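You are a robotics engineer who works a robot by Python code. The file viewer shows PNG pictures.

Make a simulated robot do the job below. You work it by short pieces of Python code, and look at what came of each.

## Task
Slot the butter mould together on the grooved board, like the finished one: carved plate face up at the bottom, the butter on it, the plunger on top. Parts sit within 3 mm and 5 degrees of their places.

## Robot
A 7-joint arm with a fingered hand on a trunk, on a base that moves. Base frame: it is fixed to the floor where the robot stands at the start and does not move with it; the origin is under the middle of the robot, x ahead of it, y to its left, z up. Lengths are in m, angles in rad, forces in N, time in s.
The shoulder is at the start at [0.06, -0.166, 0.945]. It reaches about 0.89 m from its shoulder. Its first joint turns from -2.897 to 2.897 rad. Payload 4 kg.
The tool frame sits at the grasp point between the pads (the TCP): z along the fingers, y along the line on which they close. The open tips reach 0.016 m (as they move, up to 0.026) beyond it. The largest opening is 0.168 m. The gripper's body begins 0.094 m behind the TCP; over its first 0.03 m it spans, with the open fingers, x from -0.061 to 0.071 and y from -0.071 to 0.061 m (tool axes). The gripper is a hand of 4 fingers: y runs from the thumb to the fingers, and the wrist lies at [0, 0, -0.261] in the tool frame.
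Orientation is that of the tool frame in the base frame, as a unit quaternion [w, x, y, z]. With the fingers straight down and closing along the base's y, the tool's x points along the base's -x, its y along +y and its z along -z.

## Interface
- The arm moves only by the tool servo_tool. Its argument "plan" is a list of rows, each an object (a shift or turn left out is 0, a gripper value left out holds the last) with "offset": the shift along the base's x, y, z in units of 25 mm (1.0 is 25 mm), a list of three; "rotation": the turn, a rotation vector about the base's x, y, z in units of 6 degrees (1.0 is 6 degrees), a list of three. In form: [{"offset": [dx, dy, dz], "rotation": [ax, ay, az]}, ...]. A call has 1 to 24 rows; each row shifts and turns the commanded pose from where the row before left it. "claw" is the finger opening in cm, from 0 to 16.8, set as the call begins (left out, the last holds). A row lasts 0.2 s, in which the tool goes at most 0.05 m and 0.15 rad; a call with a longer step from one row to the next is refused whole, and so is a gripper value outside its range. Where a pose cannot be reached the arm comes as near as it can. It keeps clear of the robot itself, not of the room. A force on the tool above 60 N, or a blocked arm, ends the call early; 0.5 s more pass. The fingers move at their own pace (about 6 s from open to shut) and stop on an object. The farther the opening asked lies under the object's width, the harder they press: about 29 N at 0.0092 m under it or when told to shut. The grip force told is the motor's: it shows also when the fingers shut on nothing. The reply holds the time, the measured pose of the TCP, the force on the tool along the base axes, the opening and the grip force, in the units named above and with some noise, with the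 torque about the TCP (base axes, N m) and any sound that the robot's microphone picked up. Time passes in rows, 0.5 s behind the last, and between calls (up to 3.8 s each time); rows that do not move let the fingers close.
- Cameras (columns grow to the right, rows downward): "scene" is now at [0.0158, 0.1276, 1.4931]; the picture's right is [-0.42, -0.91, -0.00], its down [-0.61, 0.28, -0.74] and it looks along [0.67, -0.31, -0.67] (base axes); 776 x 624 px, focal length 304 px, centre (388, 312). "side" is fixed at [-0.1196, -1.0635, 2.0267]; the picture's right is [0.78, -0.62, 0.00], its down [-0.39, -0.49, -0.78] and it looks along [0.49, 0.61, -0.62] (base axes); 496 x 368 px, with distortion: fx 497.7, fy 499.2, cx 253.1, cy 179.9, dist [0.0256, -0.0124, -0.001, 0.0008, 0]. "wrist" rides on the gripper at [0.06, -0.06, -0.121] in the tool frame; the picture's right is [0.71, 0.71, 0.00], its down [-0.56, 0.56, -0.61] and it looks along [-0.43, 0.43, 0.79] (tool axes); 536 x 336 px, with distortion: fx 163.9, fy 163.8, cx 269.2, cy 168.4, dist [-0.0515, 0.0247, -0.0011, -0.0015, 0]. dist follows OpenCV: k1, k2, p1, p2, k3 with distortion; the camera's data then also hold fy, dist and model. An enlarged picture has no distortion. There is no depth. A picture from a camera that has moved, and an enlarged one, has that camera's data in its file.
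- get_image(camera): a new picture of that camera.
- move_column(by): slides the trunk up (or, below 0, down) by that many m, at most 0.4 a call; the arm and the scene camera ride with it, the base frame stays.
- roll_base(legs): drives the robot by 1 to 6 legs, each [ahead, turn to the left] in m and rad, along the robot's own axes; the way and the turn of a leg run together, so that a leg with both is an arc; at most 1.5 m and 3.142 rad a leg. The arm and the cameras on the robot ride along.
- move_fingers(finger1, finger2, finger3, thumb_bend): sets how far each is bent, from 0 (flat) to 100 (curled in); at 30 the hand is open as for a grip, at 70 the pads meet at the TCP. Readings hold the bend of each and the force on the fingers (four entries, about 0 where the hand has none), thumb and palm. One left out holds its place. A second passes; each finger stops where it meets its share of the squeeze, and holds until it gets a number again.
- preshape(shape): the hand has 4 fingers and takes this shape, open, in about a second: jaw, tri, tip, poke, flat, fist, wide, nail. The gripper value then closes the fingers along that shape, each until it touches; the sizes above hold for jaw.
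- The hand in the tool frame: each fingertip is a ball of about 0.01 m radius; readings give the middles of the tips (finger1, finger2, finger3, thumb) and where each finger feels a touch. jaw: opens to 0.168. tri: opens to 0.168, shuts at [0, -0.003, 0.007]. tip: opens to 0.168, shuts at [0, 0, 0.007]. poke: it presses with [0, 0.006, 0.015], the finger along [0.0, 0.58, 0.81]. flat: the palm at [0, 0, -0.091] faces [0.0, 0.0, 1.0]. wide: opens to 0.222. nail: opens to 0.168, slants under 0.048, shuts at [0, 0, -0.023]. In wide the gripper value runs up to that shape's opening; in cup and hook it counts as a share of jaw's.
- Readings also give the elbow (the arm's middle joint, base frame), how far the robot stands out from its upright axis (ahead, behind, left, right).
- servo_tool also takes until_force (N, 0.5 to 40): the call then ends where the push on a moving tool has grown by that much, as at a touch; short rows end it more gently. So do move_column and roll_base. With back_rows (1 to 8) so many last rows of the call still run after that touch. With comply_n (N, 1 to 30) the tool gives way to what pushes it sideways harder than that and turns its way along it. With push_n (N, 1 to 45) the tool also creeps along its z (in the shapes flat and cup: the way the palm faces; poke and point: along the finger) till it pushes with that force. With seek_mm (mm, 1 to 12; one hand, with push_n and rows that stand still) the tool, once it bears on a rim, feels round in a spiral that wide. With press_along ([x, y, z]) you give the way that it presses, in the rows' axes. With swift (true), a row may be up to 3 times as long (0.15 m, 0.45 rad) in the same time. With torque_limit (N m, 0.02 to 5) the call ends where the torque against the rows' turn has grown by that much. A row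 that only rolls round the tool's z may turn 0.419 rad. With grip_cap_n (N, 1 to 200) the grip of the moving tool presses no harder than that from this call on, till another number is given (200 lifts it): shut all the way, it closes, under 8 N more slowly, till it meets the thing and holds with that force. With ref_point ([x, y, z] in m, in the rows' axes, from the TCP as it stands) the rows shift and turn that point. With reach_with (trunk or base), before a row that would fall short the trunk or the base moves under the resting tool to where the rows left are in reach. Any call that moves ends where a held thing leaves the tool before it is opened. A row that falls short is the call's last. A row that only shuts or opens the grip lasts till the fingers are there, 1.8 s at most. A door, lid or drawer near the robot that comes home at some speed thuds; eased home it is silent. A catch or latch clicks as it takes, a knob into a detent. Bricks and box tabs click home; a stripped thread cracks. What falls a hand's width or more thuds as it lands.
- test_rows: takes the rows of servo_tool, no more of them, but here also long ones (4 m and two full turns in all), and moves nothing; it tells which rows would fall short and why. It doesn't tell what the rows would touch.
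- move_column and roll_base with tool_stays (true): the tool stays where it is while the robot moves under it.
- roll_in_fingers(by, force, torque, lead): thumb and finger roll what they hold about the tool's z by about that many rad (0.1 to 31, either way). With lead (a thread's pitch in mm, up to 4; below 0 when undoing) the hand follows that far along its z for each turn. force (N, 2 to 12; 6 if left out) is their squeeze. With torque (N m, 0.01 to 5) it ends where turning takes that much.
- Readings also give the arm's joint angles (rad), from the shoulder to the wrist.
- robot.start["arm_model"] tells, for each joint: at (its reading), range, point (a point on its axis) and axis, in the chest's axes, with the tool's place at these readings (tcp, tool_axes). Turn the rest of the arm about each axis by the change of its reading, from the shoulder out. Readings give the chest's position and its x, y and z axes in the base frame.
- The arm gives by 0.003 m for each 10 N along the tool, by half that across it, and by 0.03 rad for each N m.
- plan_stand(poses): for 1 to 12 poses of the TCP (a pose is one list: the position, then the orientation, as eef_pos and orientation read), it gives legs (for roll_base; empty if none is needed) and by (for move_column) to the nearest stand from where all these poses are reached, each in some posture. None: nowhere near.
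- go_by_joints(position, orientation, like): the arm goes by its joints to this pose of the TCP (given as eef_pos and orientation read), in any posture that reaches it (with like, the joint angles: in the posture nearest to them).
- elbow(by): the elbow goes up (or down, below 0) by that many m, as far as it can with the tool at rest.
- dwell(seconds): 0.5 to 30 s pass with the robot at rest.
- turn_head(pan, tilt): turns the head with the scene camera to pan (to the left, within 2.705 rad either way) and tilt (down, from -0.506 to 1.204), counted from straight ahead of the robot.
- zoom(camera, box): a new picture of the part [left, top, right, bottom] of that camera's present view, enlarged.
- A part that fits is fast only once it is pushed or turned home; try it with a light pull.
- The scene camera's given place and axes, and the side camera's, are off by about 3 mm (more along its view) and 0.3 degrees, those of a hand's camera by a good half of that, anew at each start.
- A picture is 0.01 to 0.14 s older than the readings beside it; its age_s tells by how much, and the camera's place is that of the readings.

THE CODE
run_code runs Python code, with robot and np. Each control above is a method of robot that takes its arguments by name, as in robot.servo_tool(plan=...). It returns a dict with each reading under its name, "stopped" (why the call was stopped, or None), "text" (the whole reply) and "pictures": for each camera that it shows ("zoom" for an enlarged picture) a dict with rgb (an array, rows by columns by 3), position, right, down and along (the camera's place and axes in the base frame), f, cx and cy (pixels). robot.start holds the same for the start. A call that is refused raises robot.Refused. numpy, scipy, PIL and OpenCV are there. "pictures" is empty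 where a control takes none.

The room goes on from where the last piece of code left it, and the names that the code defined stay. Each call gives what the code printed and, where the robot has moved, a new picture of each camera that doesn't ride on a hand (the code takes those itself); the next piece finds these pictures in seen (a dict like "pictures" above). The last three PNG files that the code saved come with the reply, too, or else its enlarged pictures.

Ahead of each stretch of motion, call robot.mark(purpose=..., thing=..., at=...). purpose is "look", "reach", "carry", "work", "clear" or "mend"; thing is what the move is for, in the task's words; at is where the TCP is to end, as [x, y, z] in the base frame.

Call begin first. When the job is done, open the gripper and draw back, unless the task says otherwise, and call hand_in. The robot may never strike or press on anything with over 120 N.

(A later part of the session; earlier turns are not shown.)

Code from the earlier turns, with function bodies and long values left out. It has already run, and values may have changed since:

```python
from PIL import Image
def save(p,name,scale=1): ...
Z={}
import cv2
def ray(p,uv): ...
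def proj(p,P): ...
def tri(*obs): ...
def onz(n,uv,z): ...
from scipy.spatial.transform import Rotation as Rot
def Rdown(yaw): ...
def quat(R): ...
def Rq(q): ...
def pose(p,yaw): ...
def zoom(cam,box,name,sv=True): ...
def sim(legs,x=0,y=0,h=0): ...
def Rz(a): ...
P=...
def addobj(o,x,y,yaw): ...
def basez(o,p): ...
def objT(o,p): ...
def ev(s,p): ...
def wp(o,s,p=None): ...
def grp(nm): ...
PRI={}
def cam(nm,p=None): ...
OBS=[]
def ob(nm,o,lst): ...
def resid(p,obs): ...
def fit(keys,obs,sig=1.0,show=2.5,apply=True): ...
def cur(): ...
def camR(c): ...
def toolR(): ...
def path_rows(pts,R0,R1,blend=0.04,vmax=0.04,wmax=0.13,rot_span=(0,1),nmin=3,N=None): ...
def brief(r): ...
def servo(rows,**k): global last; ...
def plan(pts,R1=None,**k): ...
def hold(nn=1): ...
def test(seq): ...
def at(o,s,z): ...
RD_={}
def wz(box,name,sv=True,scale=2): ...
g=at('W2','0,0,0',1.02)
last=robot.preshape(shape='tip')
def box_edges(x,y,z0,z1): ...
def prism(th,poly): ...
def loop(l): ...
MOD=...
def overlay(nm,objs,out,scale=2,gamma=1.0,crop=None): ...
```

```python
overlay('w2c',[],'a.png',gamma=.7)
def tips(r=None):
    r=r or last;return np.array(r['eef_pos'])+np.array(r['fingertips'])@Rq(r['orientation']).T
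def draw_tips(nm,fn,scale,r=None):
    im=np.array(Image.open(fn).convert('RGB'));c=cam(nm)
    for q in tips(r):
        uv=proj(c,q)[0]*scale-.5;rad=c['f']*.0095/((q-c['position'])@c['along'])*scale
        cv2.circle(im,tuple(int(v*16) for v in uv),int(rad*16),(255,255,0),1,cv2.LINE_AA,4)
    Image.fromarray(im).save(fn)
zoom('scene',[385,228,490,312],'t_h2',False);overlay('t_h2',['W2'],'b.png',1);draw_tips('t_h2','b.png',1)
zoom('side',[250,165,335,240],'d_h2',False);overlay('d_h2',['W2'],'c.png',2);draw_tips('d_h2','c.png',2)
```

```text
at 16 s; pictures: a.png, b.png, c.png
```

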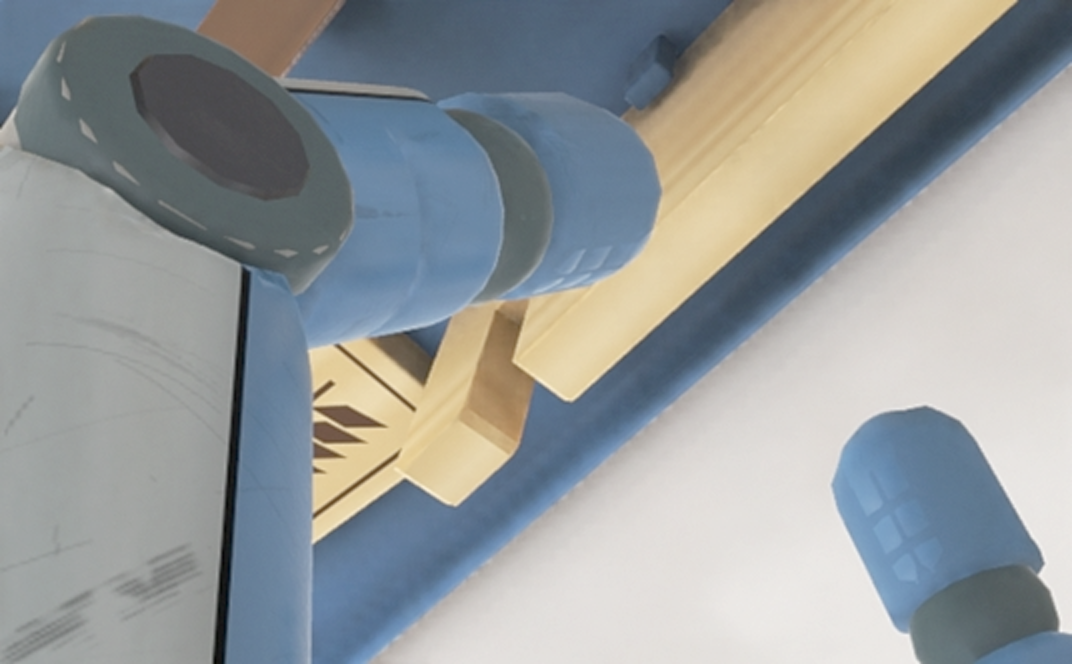

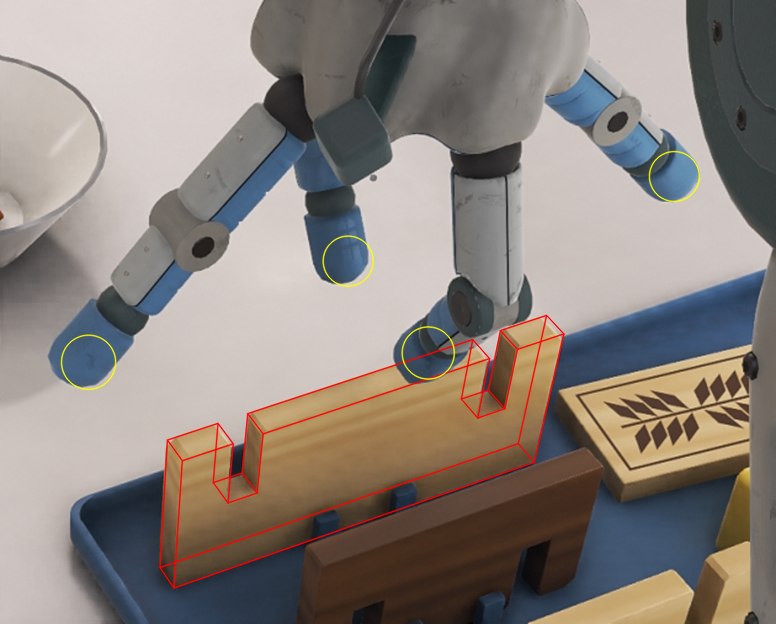

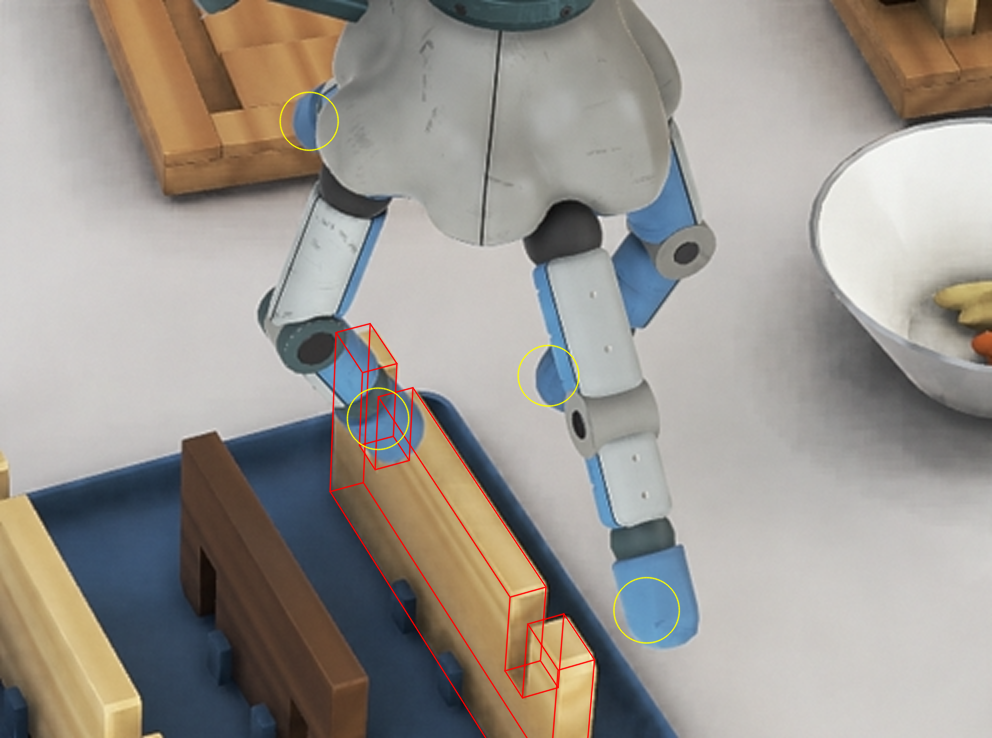

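```python
import re
def cam(nm,p=None):
    p=p or P;c=dict(Z[nm]);R=camR(c);pos=np.array(c['position']);gs=[grp(nm)]
    m=re.match(r'w(\d+)',nm)
    if m and f'cp{m[1]}_0' in p: gs.append(f'cp{m[1]}_')
    for g in gs:
        pos=pos+R@np.array([p[g+str(i)] for i in range(3)]);R=R@Rot.from_rotvec([p[g+str(i)] for i in range(3,6)]).as_matrix()
    c['position']=pos;c['right'],c['down'],c['along']=R.T;return c
def posegrp(k):
    for i in range(6): P[f'cp{k}_{i}']=0.;PRI[f'cp{k}_{i}']=(0,.0003 if i<3 else .001)
def ob2(nm,o,l): ob(nm,o,[(s,u/2,v/2) for s,u,v in l])
posegrp(1);posegrp(2)
ob2('w1a','Q',[('-QW,-QL,QH',196,85),('QW,-QL,QH',186,262),('QW,QL,QH',471,349),('-QW,QL,QH',504,184)])
ob2('w1a','E1',[('ET,-EL,EH',545,456),('ET,EL,EH',833,641),('-ET,EL,EH',851,619)])
ob2('w1b','P',[('PW,PL,PH',199,331),('-PW,PL,PH',273,247)])
ob2('w1b','E2',[('ET,-EL,EH',353,350),('ET,EL,EH',620,494),('-ET,EL,EH',636,475)])
ob2('w1b','W1',[('-WT,-S2,SZ',468,163),('-WT,-S1,SZ',497,181),('-WT,S1,SZ',717,315),('-WT,S2,SZ',744,331)])
ob2('w1b','W2',[('-WT,-S2,SZ',306,389),('-WT,-S1,SZ',334,405),('-WT,S1,SZ',540,511),('-WT,S2,SZ',565,523)])
ob2('w2a','W2',[('-WT,S2,SZ',694,216),('-WT,S1,SZ',619,293),('WT,S2,SZ',746,284),('WT,S1,SZ',670,356)])
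ob2('w2b','W1',[('WT,-S1,SZ',594,294),('WT,-S2,SZ',561,359)])
ob2('w2b','Q',[('QW,QL,QH',222,196),('QW,QL,0',274,194),('QW,-QL,0',333,644),('QW,-QL,QH',295,665)])
ob2('w2d','E2',[('-ET,EL,EH',629,76),('ET,EL,EH',704,175)])
ob2('w2c','W2',[('-WT,-S2,SZ',495,310)])
_=fit([k for k in P if not k.startswith(('F.'))],OBS)
```

```text
rms 0.79
   ('t_parts', 'U', '-UW,UL,0') [-4.3  0.8]
   ('s_parts', 'U', '-UW,UL,0') [-3.1 -0.4]
   ('w2d', 'E2', 'ET,EL,EH') [-1.  -2.8]
BL=104.8±0.3; BW=64.6±0.2; BH=19.3±0.3; GW=43.0±0.2; GI=30.4±0.2; GL=85.6±0.3; RL=50.5±0.2; RD=3.3±0.6; GD=8.1±0.6; PL=49.4±0.2; PW=29.3±0.2; PH=10.4±0.3; UL=47.1±0.2; UW=27.1±0.2; UH=42.8±0.3; QL=49.1±0.2; QW=29.1±0.1; QH=10.6±0.3; WL=84.3±0.3; WT=6.0±0.1; WH=70.8±0.4; S1=49.9±0.2; S2=63.0±0.2; SZ=38.8±0.3; EL=60.8±0.2; ET=5.7±0.1; EH=64.8±0.4; E1=30.2±0.2; E2=43.6±0.2; EZ=32.9±0.4; TZ=902.7±2.2; FZ=905.5±2.1; C=1.7±0.2; B.x=868.4±1.5; B.y=72.7±1.6; B.a=-25.41±0.13°; P.x=624.8±0.8; P.y=-379.7±0.8; P.a=-23.72±0.19°; U.x=537.4±0.7; U.y=-368.0±0.7; U.a=-17.20±0.20°; Q.x=448.5±0.7; Q.y=-321.5±0.7; Q.a=1.99±0.16°; E1.x=491.6±0.7; E1.y=-175.7±0.9; E1.a=-17.51±0.19°; W1.x=558.2±0.7; W1.y=-196.6±0.8; W1.a=-17.16±0.18°; E2.x=625.5±0.8; E2.y=-217.2±0.9; E2.a=-17.24±0.20°; W2.x=687.2±0.8; W2.y=-236.5±0.9; W2.a=-17.23±0.18°; cs0=-0.7±1.8; cs1=-0.3±1.9; cs2=-3.4±2.2; cs3=0.04±0.08°; cs4=-0.21±0.11°; cs5=0.20±0.09°; ct0=0.1±1.8; ct1=0.3±1.8; ct2=-3.7±2.3; ct3=0.06±0.09°; ct4=-0.27±0.10°; ct5=0.19±0.09°; cd0=2.5±3.3; cd1=-2.8±3.1; cd2=3.1±3.7; cd3=-0.02±0.10°; cd4=-0.02±0.13°; cd5=0.11±0.13°; cw0=0.4±1.0; cw1=0.1±1.4; cw2=1.8±1.6; cw3=0.21±0.12°; cw4=0.04±0.11°; cw5=0.08±0.12°; cp1_0=0.0±0.3; cp1_1=-0.0±0.3; cp1_2=0.1±0.3; cp1_3=0.02±0.06°; cp1_4=0.01±0.06°; cp1_5=-0.01±0.05°; cp2_0=0.0±0.3; cp2_1=0.1±0.3; cp2_2=-0.0±0.3; cp2_3=0.00±0.06°;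 cp2_4=-0.00±0.05°; cp2_5=0.01±0.05°
at 16 s; pictures: none, as the robot has not moved
```

```python
g=at('W2','0,0,0',.966)
servo(plan([g],Rdown(P['W2.a']),vmax=.018))
servo(hold(1),claw=0,grip_cap_n=15)
print(last['text'])
```

```text
t 17.0 stop None pos [ 0.6887 -0.2358  0.9654] yaw -17.25 z [-0.0028  0.0004 -1.    ] F [-0.1, -0.1, -0.2] T [0.04, -0.01, 0.0] w 0.0389 gf 0.2 chest 1.1063
t 18.9 stop None pos [ 0.6887 -0.2358  0.9652] yaw -17.25 z [-0.0028  0.0004 -1.    ] F [-1.1, 0.1, 0.5] T [0.02, -0.02, 0.01] w 0.0086 gf 15.0 chest 1.1063
time_s: 18.9
eef_pos: [0.6887, -0.2358, 0.9652]
orientation: [-0.001, 0.805, 0.593, -0.001]
force: [-1.1, 0.1, 0.5]
mean force: [-0.16, 0.03, 0.16]
torque: [0.02, -0.02, 0.01]
grip_width: 0.0086
grasp_force: 15.0
shape: tip
bend: [15.0, 68.0, 15.0, 69.0]
finger forces: [0.0, 13.8, 0.0, 0.0, 14.0, 0.0]
fingertips: [[0.1124, 0.0, -0.0028], [-0.0005, 0.0143, 0.006], [-0.1121, 0.0004, -0.0025], [-0.0001, -0.0096, 0.0063]]
touch: [-, [-0.0005, 0.0081, 0.006], -, [0.0001, -0.0042, 0.0071]]
joint angles: [0.887, -0.785, 0.473, 1.564, 0.003, 1.107, -0.232]
elbow: [0.4549, -0.0977, 1.3204]
joints allow a turn about the tool's z of: [3.316, -2.793]
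trunk travel left (down, up): [-0.589, 0.001]
robot x, y, heading: [0.2273, 0.1643, -0.433]
stands out: [0.653, 0.26, 0.267, 0.297]
chest position: [0.2279, 0.1635, 1.1063]
chest axes: [[0.9083, -0.4183, -0.0001], [0.4183, 0.9083, 0.0001], [0.0, -0.0001, 1.0]]
head pan, tilt: [-0.3, 0.85]
at 19 s; pictures: scene, side
```

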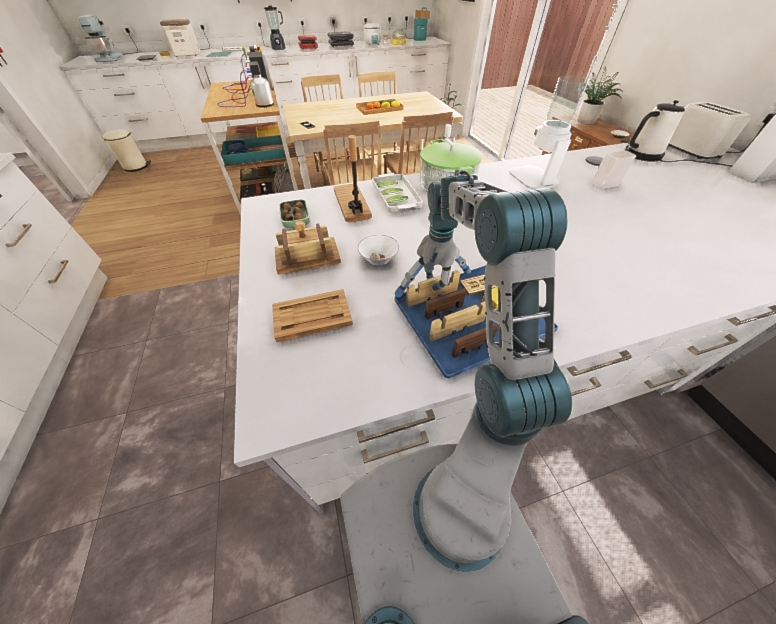

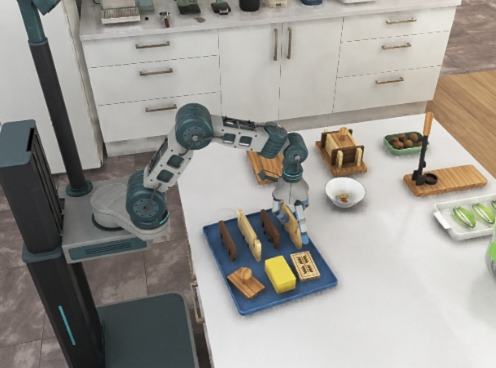

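```python
CMD=[np.array([0.6887,-0.2353,0.9653]),Rdown(P['W2.a'])]
Z['wrist3']=robot.get_image(camera='wrist')['pictures']['wrist'];overlay('wrist3',['W2','E2'],'a.png',2,gamma=.8)
wz([240,40,410,146],'w3a',False);overlay('w3a',['W2'],'b.png',2,gamma=.8)
zoom('scene',[385,245,490,329],'t_h3',False);overlay('t_h3',['W2'],'c.png',1);draw_tips('t_h3','c.png',1)
for k in ['wrist2','w2a','w2d','wrist3','w3a']: print(k,Z[k]['position'],Z[k]['along'],Z[k]['right'])
```

```text
wrist2 [ 0.65   -0.1631  1.1431] [ 0.2827 -0.5453 -0.7891] [ 0.8859  0.4637 -0.0031]
w2a [ 0.65   -0.1631  1.1431] [ 0.2827 -0.5453 -0.7891] [ 0.8859  0.4637 -0.0031]
w2d [ 0.65   -0.1631  1.1431] [ 0.2827 -0.5453 -0.7891] [ 0.8859  0.4637 -0.0031]
wrist3 [ 0.6493 -0.1596  1.0863] [ 0.2823 -0.544  -0.7901] [ 0.8856  0.4646 -0.0036]
w3a [ 0.6493 -0.1596  1.0863] [ 0.2823 -0.544  -0.7901] [ 0.8856  0.4646 -0.0036]
at 19 s; pictures: a.png, b.png, c.png
```

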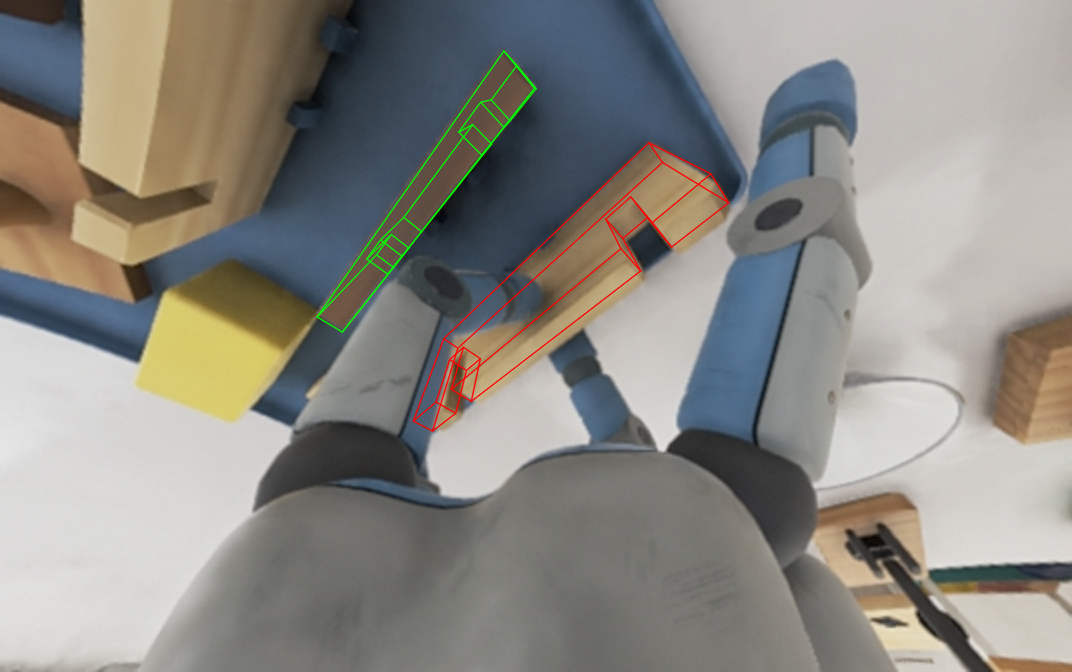

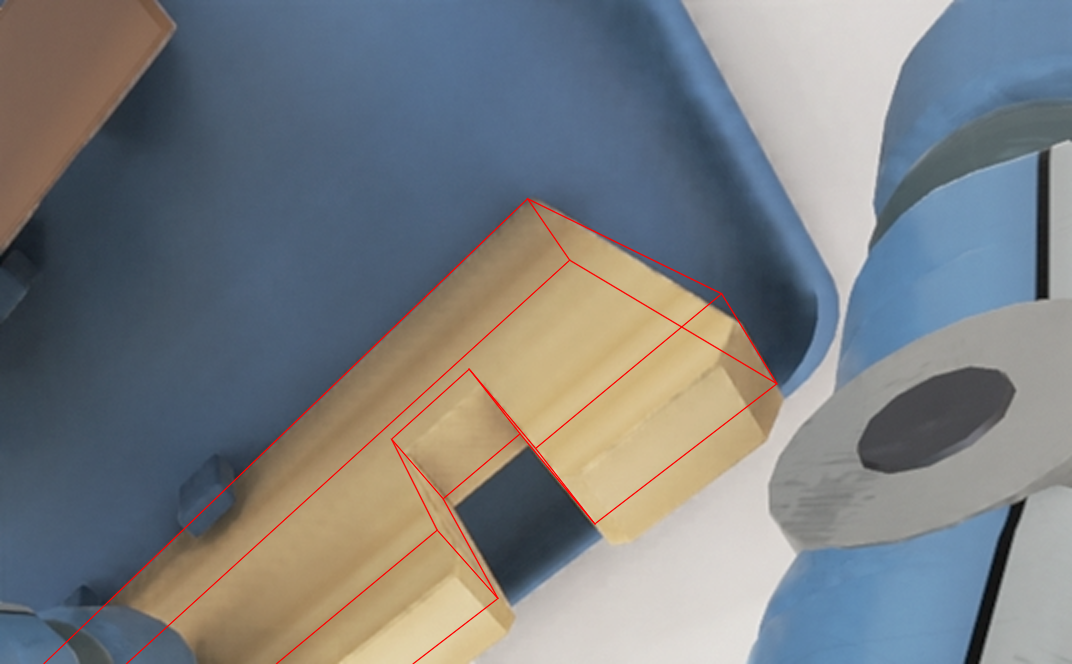

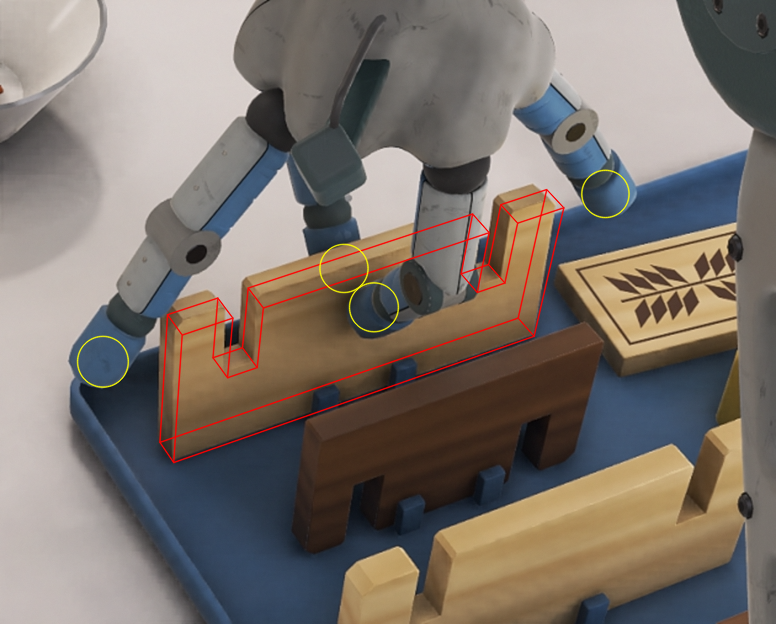

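```python
def go(pts,R1=None,sv={},settle=0,**k):
    R1=CMD[1] if R1 is None else R1
    rows=path_rows([CMD[0]]+list(pts),CMD[1],R1,**k)+hold(settle)
    r=servo(rows,**sv)
    if r['stopped']: CMD[0],CMD[1]=np.array(r['eef_pos'],float),R1;print(r['text'])
    else: CMD[0],CMD[1]=np.array(pts[-1],float),R1
    return r
tgt=at('B','.0347,0,0',.997)
robot.mark(purpose='carry',thing='far long wall, to the far groove of the board',at=at('B','.0347,0,0',.974).tolist())
go([CMD[0]+[0,0,.055],tgt+[0,0,.023],tgt],Rdown(P['B.a']),blend=[(.03,.04),(.05,.02)],vmax=.03,rot_span=(.15,.9),settle=1)
print(last['fingertips'],last['touch'])
r=robot.get_image(camera='wrist');print(r.keys(),r['text'])
Z['w4']=r['pictures']['wrist'];overlay('w4',['B'],'a.png',2,gamma=.8)
wz([250,45,400,139],'w4a',False);overlay('w4a',[],'b.png',2,gamma=.8)
zoom('scene',[262,266,362,346],'t_4',False);overlay('t_4',[],'c.png',1)
```

```text
t 22.9 stop None pos [0.901  0.0552 0.9958] yaw -25.16 z [ 0.0034  0.0021 -1.    ] F [0.0, 0.2, -1.6] T [-0.02, 0.02, 0.0] w 0.0086 gf 14.7 chest 1.1038
[[0.0996, 0.0004, 0.0035], [-0.0005, 0.0143, 0.006], [-0.1086, -0.0003, 0.0005], [-0.0001, -0.0096, 0.0063]] [[0.0841, -0.0001, -0.0101], [0.0003, 0.0079, 0.006], None, [-0.0001, -0.0046, 0.0055]]
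dict_keys(['stopped', 'text', 'taken', 'pictures']) taken
at 23 s; pictures: scene, side, a.png, b.png, c.png
```

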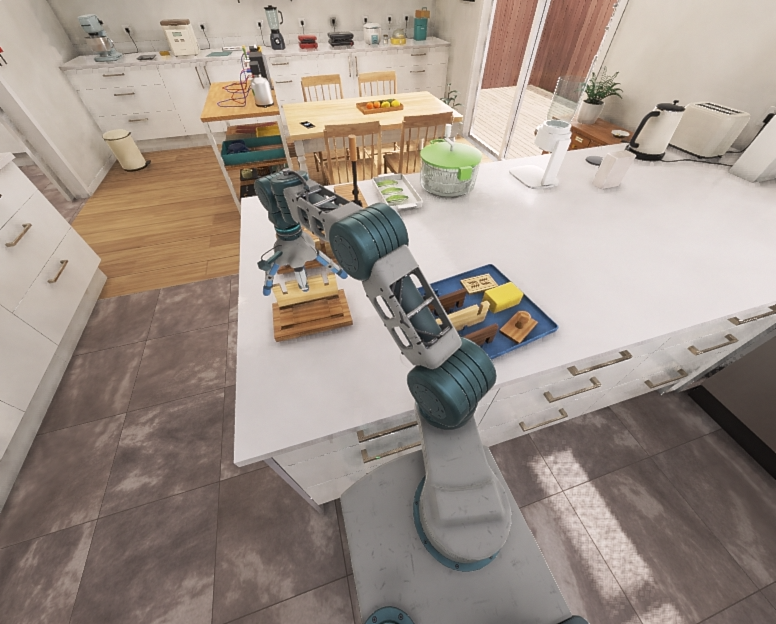

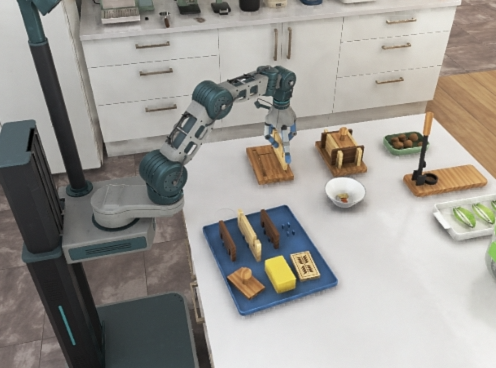

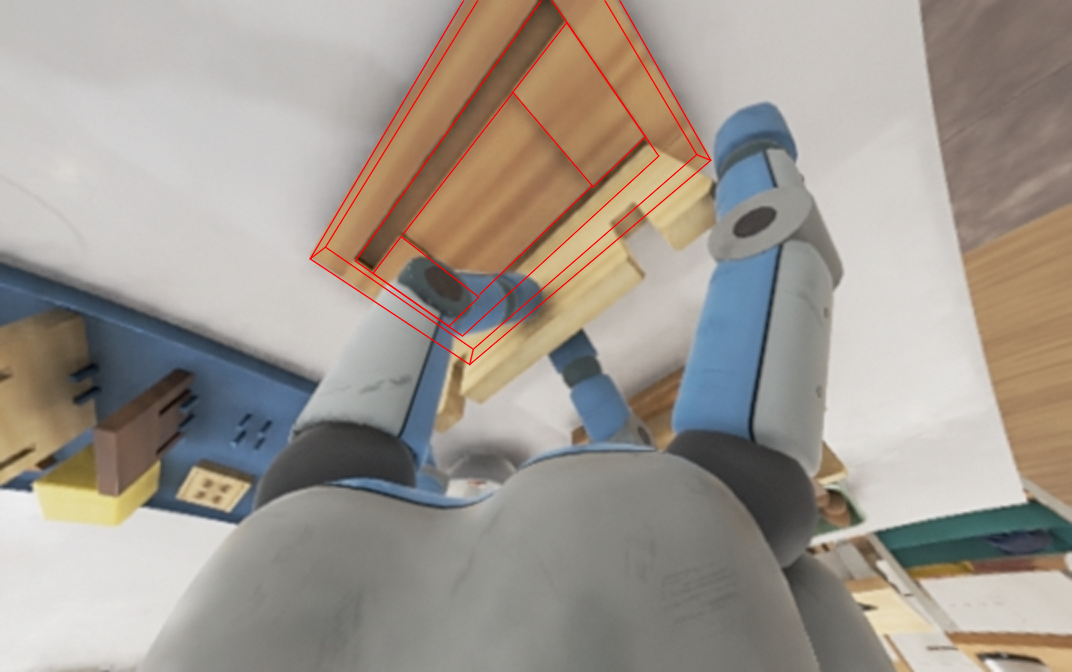

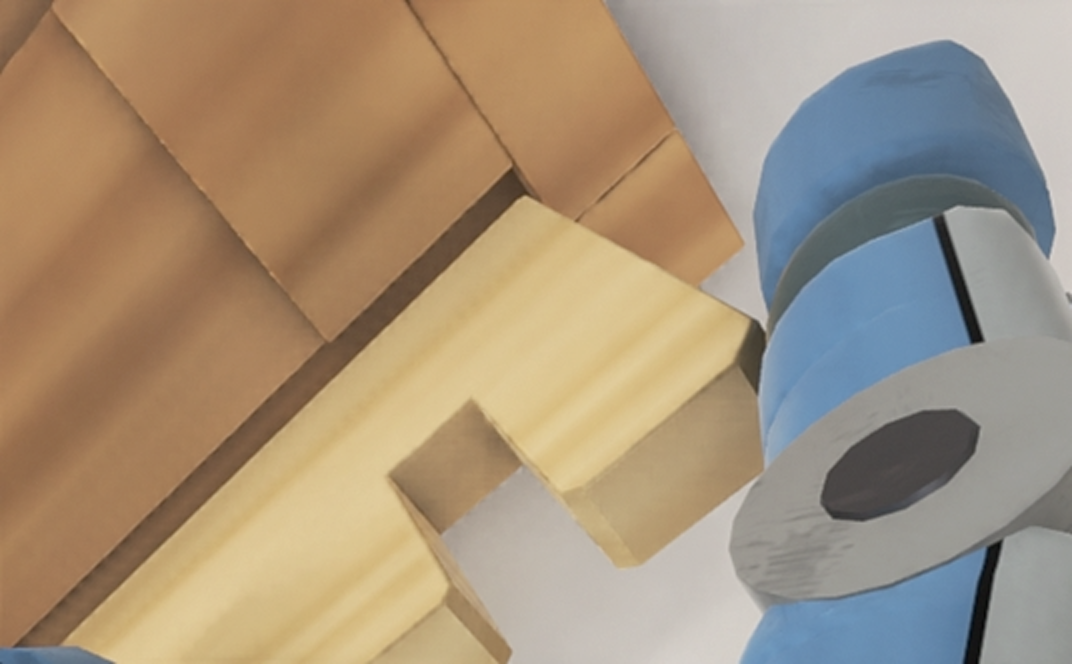

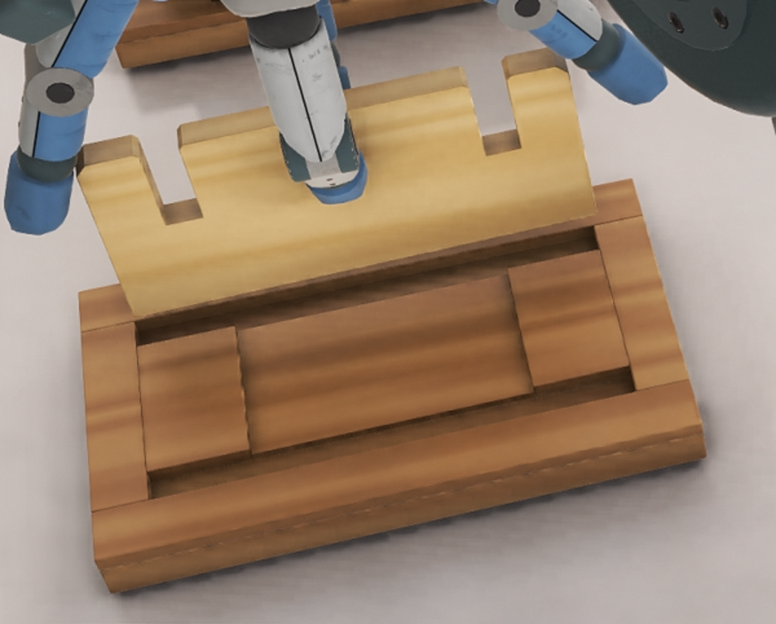

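```python
wz([150,85,260,154],'w4b',False);overlay('w4b',[],'a.png',2,gamma=.8)
wz([195,155,290,215],'w4c',False);overlay('w4c',[],'b.png',2,gamma=.8)
wz([235,0,340,66],'w4d',False);overlay('w4d',[],'c.png',2,gamma=.8)
zoom('side',[235,125,315,190],'d_4',False)
for k in ['w4','w4a','w4b','t_4','t_board']: print(k,Z[k]['position'],Z[k]['along'],Z[k]['right'])
print(CMD[0],last['finger forces'])
```

```text
w4 [0.8721 0.1373 1.1183] [ 0.2095 -0.5759 -0.7902] [0.9412 0.3379 0.0032]
w4a [0.8721 0.1373 1.1183] [ 0.2095 -0.5759 -0.7902] [0.9412 0.3379 0.0032]
w4b [0.8721 0.1373 1.1183] [ 0.2095 -0.5759 -0.7902] [0.9412 0.3379 0.0032]
t_4 [0.3001 0.2858 1.5623] [ 0.4912 -0.4405 -0.7515] [-0.6676 -0.7445  0.0001]
t_board [0.2997 0.2858 1.563 ] [ 0.4913 -0.4406 -0.7513] [-0.6677 -0.7444 -0.0001]
[0.8998 0.0578 0.997 ] [0.8, 13.9, 0.1, 0.1, 13.8, 0.0]
at 23 s; pictures: a.png, b.png, c.png
```

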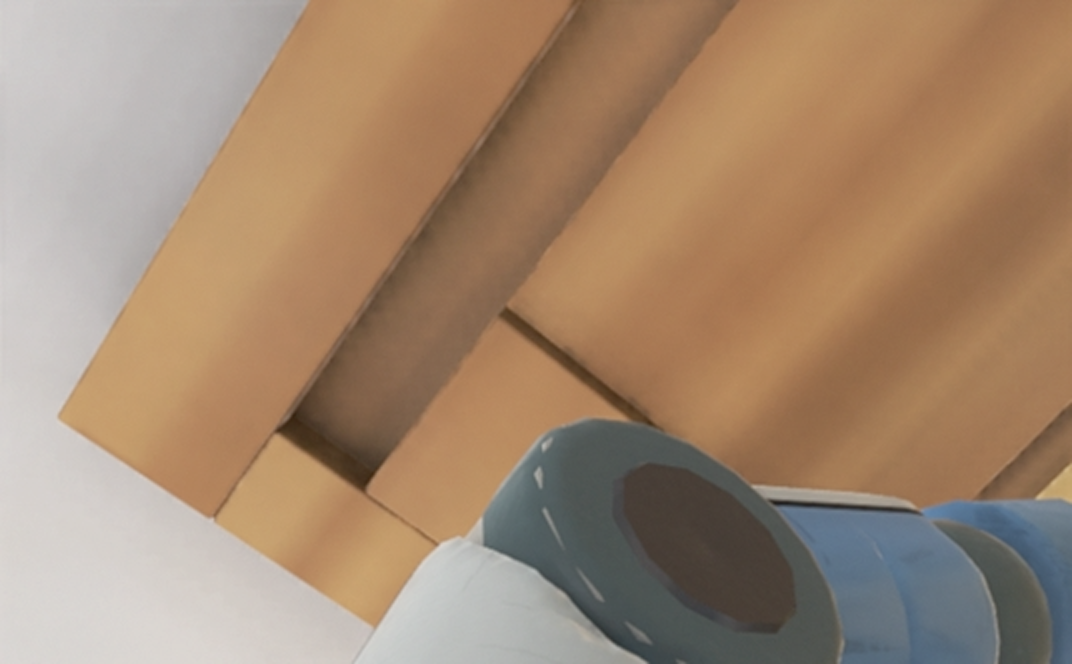

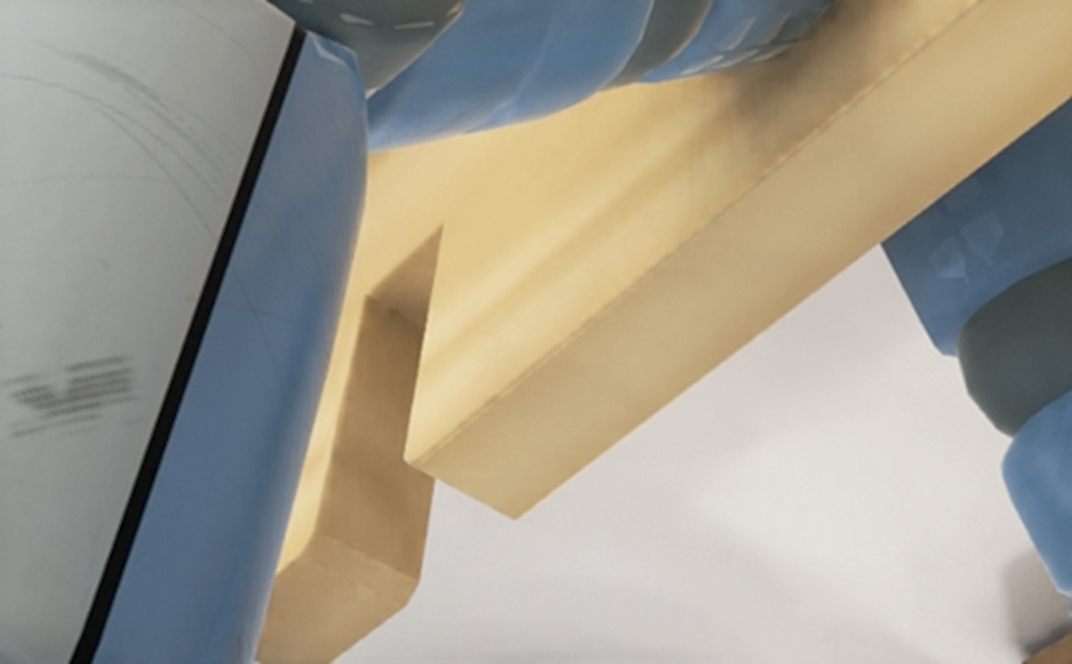

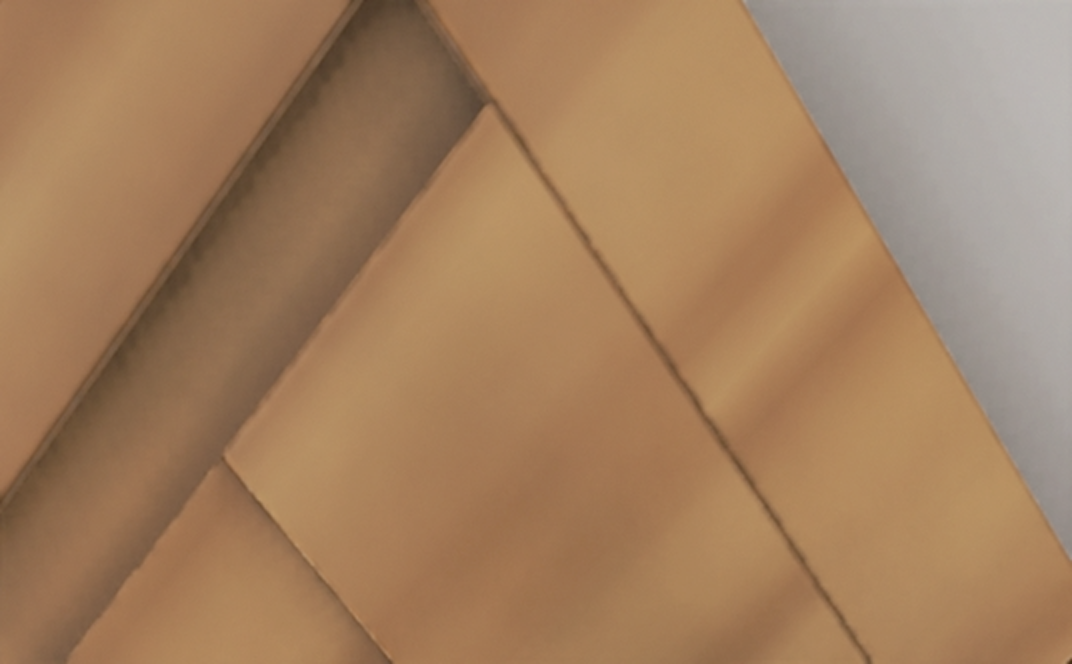

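```python
def cam(nm,p=None):
    p=p or P;c=dict(Z[nm]);R=camR(c);pos=np.array(c['position']);gs=[grp(nm)]
    m=re.match(r'w(\d+)',nm)
    if m and f'cp{m[1]}_0' in p: gs.append(f'cp{m[1]}_')
    m=re.match(r't_(\d+)',nm)
    if m and f'cq{m[1]}_0' in p: pos=pos+R@np.array([p[f'cq{m[1]}_{i}'] for i in range(3)])
    for g in gs:
        pos=pos+R@np.array([p[g+str(i)] for i in range(3)]);R=R@Rot.from_rotvec([p[g+str(i)] for i in range(3,6)]).as_matrix()
    c['position']=pos;c['right'],c['down'],c['along']=R.T;return c
def grps(k):
    for i in range(6): P[f'cp{k}_{i}']=0.;PRI[f'cp{k}_{i}']=(0,.0005 if i<3 else .002)
    for i in range(3): P[f'cq{k}_{i}']=0.;PRI[f'cq{k}_{i}']=(0,.0005)
    return [f'cp{k}_{i}' for i in range(6)]+[f'cq{k}_{i}' for i in range(3)]
def free(o,pos,yaw):
    P.update({o+'.x':pos[0],o+'.y':pos[1],o+'.z':pos[2],o+'.a':yaw,o+'.r':0.,o+'.p':0.});return [o+'.'+c for c in 'xyzarp']
P['WC']=.001
OBS[:]=[(a,o,s.replace('WL,0','WL,WC'),uv) for a,o,s,uv in OBS]
grps(4);free('Wh4',at('B','.035,0,0',.937),P['B.a'])
ob2('w4a','B',[('GI,RL,BH',329,342),('GI,GL,BH',513,164),('BW,BL,BH',745,245),('GW,BL,BH',677,129),('-GI,RL,BH',54,8)])
ob2('w4b','B',[('-BW,-BL,BH',57,417),('-GW,-BL,BH',214,519),('-GW,-GL,BH',277,432),('-GI,-GL,BH',365,491),('-GI,-RL,BH',499,316),('-GI,-RL,BH-RD',507,306),('-GW,-GL,BH-GD',297,415)])
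ob2('w4d','B',[('-GI,GL,BH',492,101),('-GI,RL,BH',223,456)])
ob2('w4a','Wh4',[('-WT,WL,WC',526,195),('-WT,S2,SZ',472,397),('-WT,S1,SZ',387,474),('WT,S2,SZ',523,465),('WT,S1,SZ',440,534)])
ob2('w4c','Wh4',[('-WT,-S1,SZ',443,224),('-WT,-S2,SZ',367,295),('WT,-S1+C,WH',516,520)])
ob('t_4','Wh4',[('-WT,WL,WC',137,318),('-WT,-WL,WC',597,213.5),('-WT,S2,SZ',166,225),('-WT,S1,SZ',203,217),('-WT,-S1,SZ',486,156),('-WT,-S2,SZ',522,148),('WT,S2,SZ',163,206),('WT,-S1,SZ',482,137)])
ob('t_4','B',[('BW,BL,BH',79,293),('BW,-BL,BH',632.5,179),('-BW,-BL,BH',701,423),('-BW,BL,BH',95.5,560),('-BW,BL,0',110,593),('-BW,-BL,0',706,457),('GW,GL,BH',135,322),('GW,-GL,BH',594.5,226),('-GW,-GL,BH',635.5,391),('-GW,GL,BH',149.5,499),('GI,GL,BH',137.5,346),('GI,-GL,BH',600,250),('-GI,GL,BH',147,471),('-GI,-GL,BH',629,365.5),('GI,RL,BH',235,326),('GI,-RL,BH',508,268),('-GI,-RL,BH',534,387)])
_=fit([k for k in P if not k.startswith(('F.'))],OBS)
def relB(o):
    R,T=objT(o,P);RB,TB=objT('B',P)
    print(o,'in board frame mm',((T-TB)@RB*1000).round(2),'rot deg',np.degrees(Rot.from_matrix(RB.T@R).as_rotvec()).round(2))
relB('Wh4')
```

```text
rms 0.78
   ('t_board', 'B', '-GI,-GL,BH-GD') [-0.5 -2.9]
   ('t_walls', 'W1', 'WT,S1-C,WH') [2.5 0.8]
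   ('t_parts', 'U', '-UW,UL,0') [-4.2  0.8]
   ('s_parts', 'U', '-UW,UL,0') [-3.1 -0.5]
   ('w2d', 'E2', 'ET,EL,EH') [-1.1 -2.7]
BL=104.8±0.2; BW=64.7±0.2; BH=19.2±0.3; GW=43.1±0.1; GI=30.4±0.1; GL=85.6±0.2; RL=50.5±0.1; RD=3.4±0.4; GD=6.5±0.6; PL=49.4±0.2; PW=29.3±0.2; PH=10.4±0.3; UL=47.1±0.2; UW=27.1±0.1; UH=42.8±0.3; QL=49.2±0.1; QW=29.1±0.1; QH=10.5±0.3; WL=84.6±0.2; WT=5.8±0.1; WH=70.9±0.4; S1=50.0±0.1; S2=63.0±0.1; SZ=38.5±0.3; EL=60.8±0.2; ET=5.7±0.1; EH=64.7±0.4; E1=30.3±0.2; E2=43.7±0.2; EZ=32.8±0.4; TZ=902.8±1.9; FZ=905.6±1.9; C=1.7±0.2; B.x=868.2±0.9; B.y=73.2±1.0; B.a=-25.38±0.09°; P.x=624.9±0.7; P.y=-379.5±0.7; P.a=-23.68±0.17°; U.x=537.4±0.6; U.y=-367.9±0.7; U.a=-17.14±0.18°; Q.x=448.5±0.6; Q.y=-321.4±0.7; Q.a=2.02±0.14°; E1.x=491.6±0.7; E1.y=-175.5±0.8; E1.a=-17.46±0.17°; W1.x=558.2±0.7; W1.y=-196.4±0.7; W1.a=-17.08±0.16°; E2.x=625.5±0.7; E2.y=-217.0±0.7; E2.a=-17.19±0.18°; W2.x=687.3±0.7; W2.y=-236.3±0.7; W2.a=-17.17±0.16°; cs0=-0.6±1.6; cs1=-0.2±1.8; cs2=-3.9±1.8; cs3=0.04±0.08°; cs4=-0.23±0.09°; cs5=0.17±0.07°; ct0=-0.0±1.5; ct1=0.6±1.7; ct2=-4.0±1.8; ct3=0.07±0.09°; ct4=-0.28±0.08°; ct5=0.15±0.07°; cd0=3.2±3.0; cd1=-3.3±3.0; cd2=2.7±3.1; cd3=-0.03±0.09°; cd4=-0.05±0.11°; cd5=0.07±0.12°; cw0=0.7±0.8; cw1=-0.1±1.3; cw2=1.6±1.6; cw3=0.18±0.11°; cw4=0.03±0.10°; cw5=0.01±0.10°; cp1_0=0.0±0.3; cp1_1=-0.1±0.3; cp1_2=0.1±0.3; cp1_3=0.02±0.06°; cp1_4=0.01±0.05°; cp1_5=0.00±0.05°; cp2_0=-0.0±0.3; cp2_1=-0.0±0.3; cp2_2=-0.0±0.3; cp2_3=0.01±0.05°; cp2_4=-0.00±0.05°; cp2_5=0.02±0.05°; WC=-0.3±0.4; cp4_0=0.1±0.5; cp4_1=0.2±0.5; cp4_2=-0.1±0.4; cp4_3=-0.06±0.11°; cp4_4=0.00±0.09°; cp4_5=-0.08±0.09°; cq4_0=-0.1±0.2; cq4_1=-0.0±0.1; cq4_2=-0.1±0.4; Wh4.x=900.7±1.0; Wh4.y=55.3±1.0; Wh4.z=937.7±1.9; Wh4.a=-24.95±0.18°; Wh4.r=-0.83±0.21°; Wh4.p=2.92±0.42°
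Wh4 in board frame mm [37.02 -2.28 34.96] rot deg [-0.85  2.91  0.43]
at 23 s; pictures: none, as the robot has not moved
```

```python
def corr(o,local,dyaw=0):
    R,T=objT(o,P);RB,TB=objT('B',P);dR=RB@Rz(dyaw)@R.T
    tcp=np.array(last['eef_pos']);new=TB+RB@np.array(local)+dR@(tcp-T)
    return CMD[0]+new-tcp,dR@CMD[1]
p1,R1=corr('Wh4',[.03675,0,.0225])
go([p1],R1,nmin=4,settle=1)
print(last['fingertips'],last['touch'],last['finger forces'])
wz([250,45,400,139],'w5a',False);overlay('w5a',[],'a.png',2,gamma=.8)
wz([140,85,250,154],'w5b',False);overlay('w5b',[],'b.png',2,gamma=.8)
wz([195,155,290,215],'w5c',False)
zoom('scene',[262,266,362,346],'t_5',False);overlay('t_5',[],'c.png',1)
```

```text
t 24.2 stop None pos [0.8982 0.0599 0.9849] yaw -25.6 z [ 0.053  -0.0091 -0.9986] F [-0.2, -0.2, -1.5] T [-0.01, 0.01, 0.03] w 0.0086 gf 14.9 chest 1.1057
[[0.0996, 0.0004, 0.0035], [-0.0005, 0.0143, 0.006], [-0.1086, -0.0003, 0.0005], [-0.0001, -0.0096, 0.0063]] [[0.0844, -0.0005, -0.0102], [-0.0007, 0.0076, 0.006], None, [0.0001, -0.0039, 0.0065]] [0.8, 13.9, 0.0, 0.0, 13.8, 0.0]
at 24 s; pictures: scene, side, a.png, b.png, c.png
```

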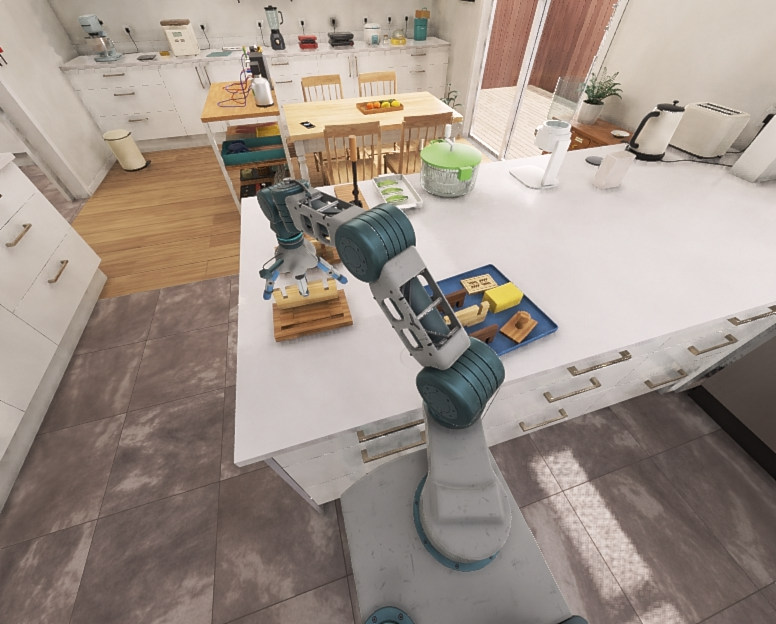

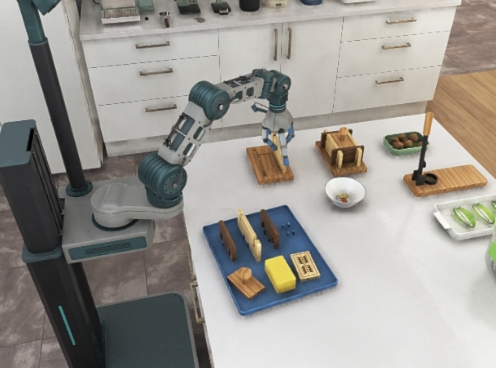

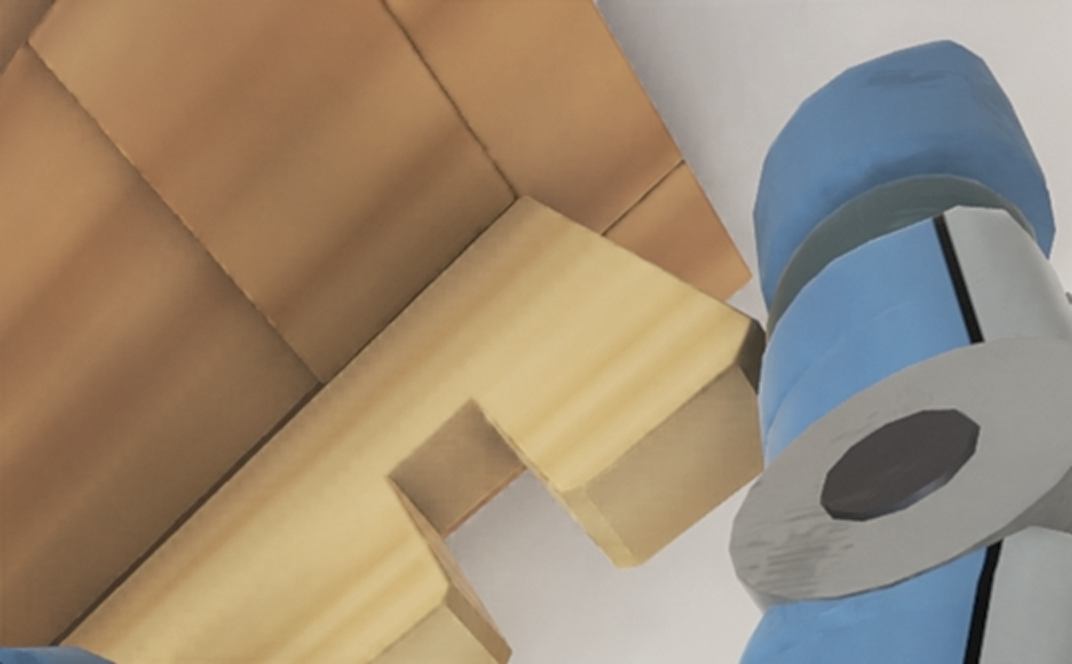

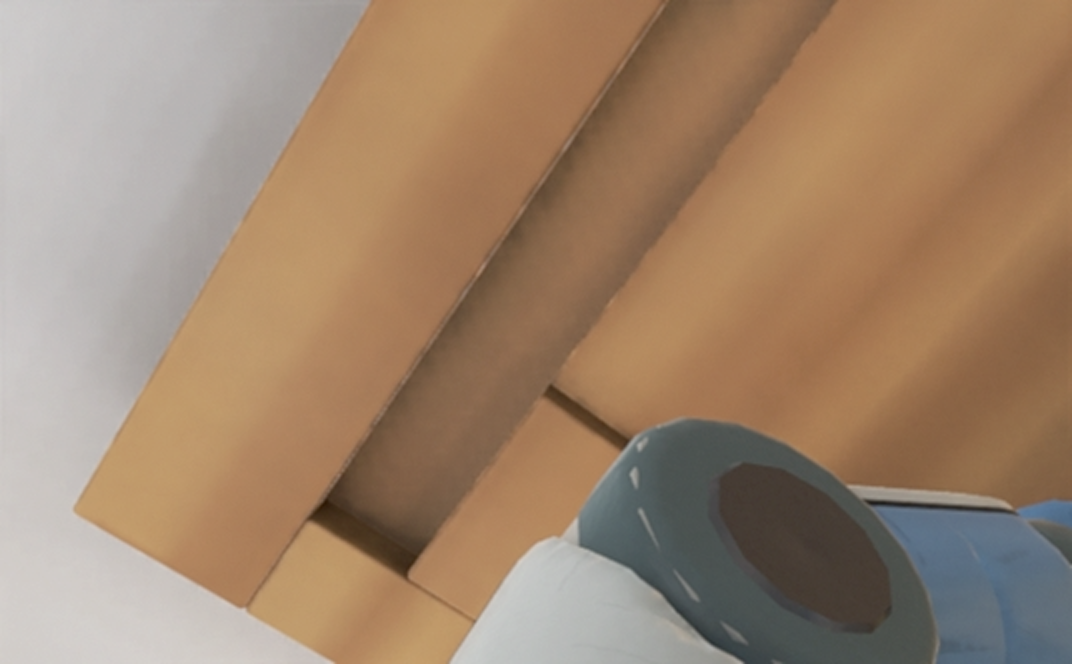

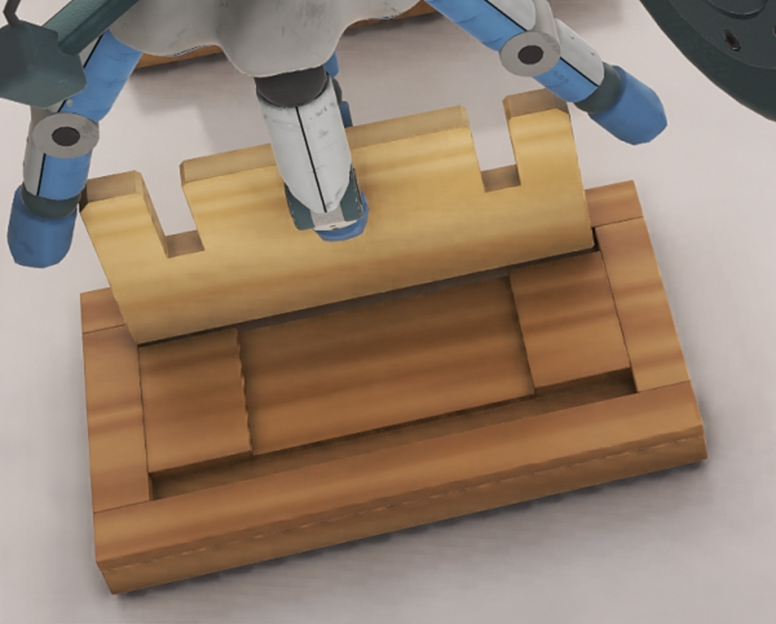

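```python
n0=len(OBS);K=grps(5)+free('Wh5',at('B','.036,0,0',.925),P['B.a'])
ob2('w5a','B',[('GI,RL,BH',319,381),('GI,GL,BH',517,196),('BW,BL,BH',752,276),('GW,BL,BH',685,159),('-GI,RL,BH',28,41)])
ob2('w5b','B',[('-BW,-BL,BH',74,512),('-GW,-BL,BH',245,610),('-GW,-GL,BH',311,517),('-GI,-GL,BH',407,575),('-GI,-RL,BH',545,393),('-GI,-RL,BH-RD',552,383),('-GW,-GL,BH-GD',329,499)])
ob2('w5a','Wh5',[('-WT,WL,WC',526,195),('-WT,S2,SZ',472,397),('-WT,S1,SZ',387,474),('WT,S2,SZ',523,465),('WT,S1,SZ',440,534)])
ob2('w5c','Wh5',[('-WT,-S1,SZ',443,224),('-WT,-S2,SZ',367,295),('WT,-S1+C,WH',516,520)])
ob('t_5','Wh5',[('-WT,WL,WC',136,344),('-WT,-WL,WC',594.5,247),('-WT,S2,SZ',167.5,258),('-WT,S1,SZ',205,250),('-WT,-S1,SZ',485,192),('-WT,-S2,SZ',521,184)])
ob('t_5','B',[('BW,BL,BH',80,294),('BW,-BL,BH',634,180),('-BW,-BL,BH',702,424),('-BW,BL,BH',96.5,561),('-BW,BL,0',111,594),('-BW,-BL,0',707,458),('-GW,-GL,BH',637,392),('-GW,GL,BH',151,500),('GI,GL,BH',138.5,347),('GI,-GL,BH',601,251),('-GI,GL,BH',148.5,472),('-GI,-GL,BH',630.5,366.5)])
_=fit(K,OBS[n0:]);relB('Wh5')
def carry(o,c0,c1,new):
    R,T=objT(o,P);a,b=cam(c0),cam(c1);M=camR(b)@camR(a).T;R=M@R;T=M@(T-a['position'])+b['position']
    yaw=np.arctan2(R[1,0]-R[0,1],R[0,0]+R[1,1]);k=free(new,T,yaw);rv=Rot.from_matrix(Rz(-yaw)@R).as_rotvec();P[new+'.r'],P[new+'.p']=rv[:2];return k
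carry('Wh4','w4a','w5a','Wx');relB('Wx');print(CMD[0])
```

```text
rms 0.75
   ('w5a', 'B', 'GI,RL,BH') [3.1 0.9]
   ('w5b', 'B', '-GW,-GL,BH-GD') [ 1.4 -3. ]
cp5_0=-0.3±0.3; cp5_1=-0.2±0.3; cp5_2=-1.0±0.2; cp5_3=0.04±0.09°; cp5_4=-0.07±0.08°; cp5_5=-0.06±0.06°; cq5_0=0.1±0.1; cq5_1=0.0±0.1; cq5_2=-0.0±0.4; Wh5.x=901.1±0.2; Wh5.y=59.0±0.2; Wh5.z=925.2±0.2; Wh5.a=-25.36±0.15°; Wh5.r=-0.20±0.19°; Wh5.p=0.27±0.33°
Wh5 in board frame mm [35.83  1.26 22.42] rot deg [-0.2   0.27  0.01]
Wx in board frame mm [35.88  1.24 22.41] rot deg [-0.2   0.21  0.03]
[0.8975 0.0605 0.9845]
at 24 s; pictures: none, as the robot has not moved
```

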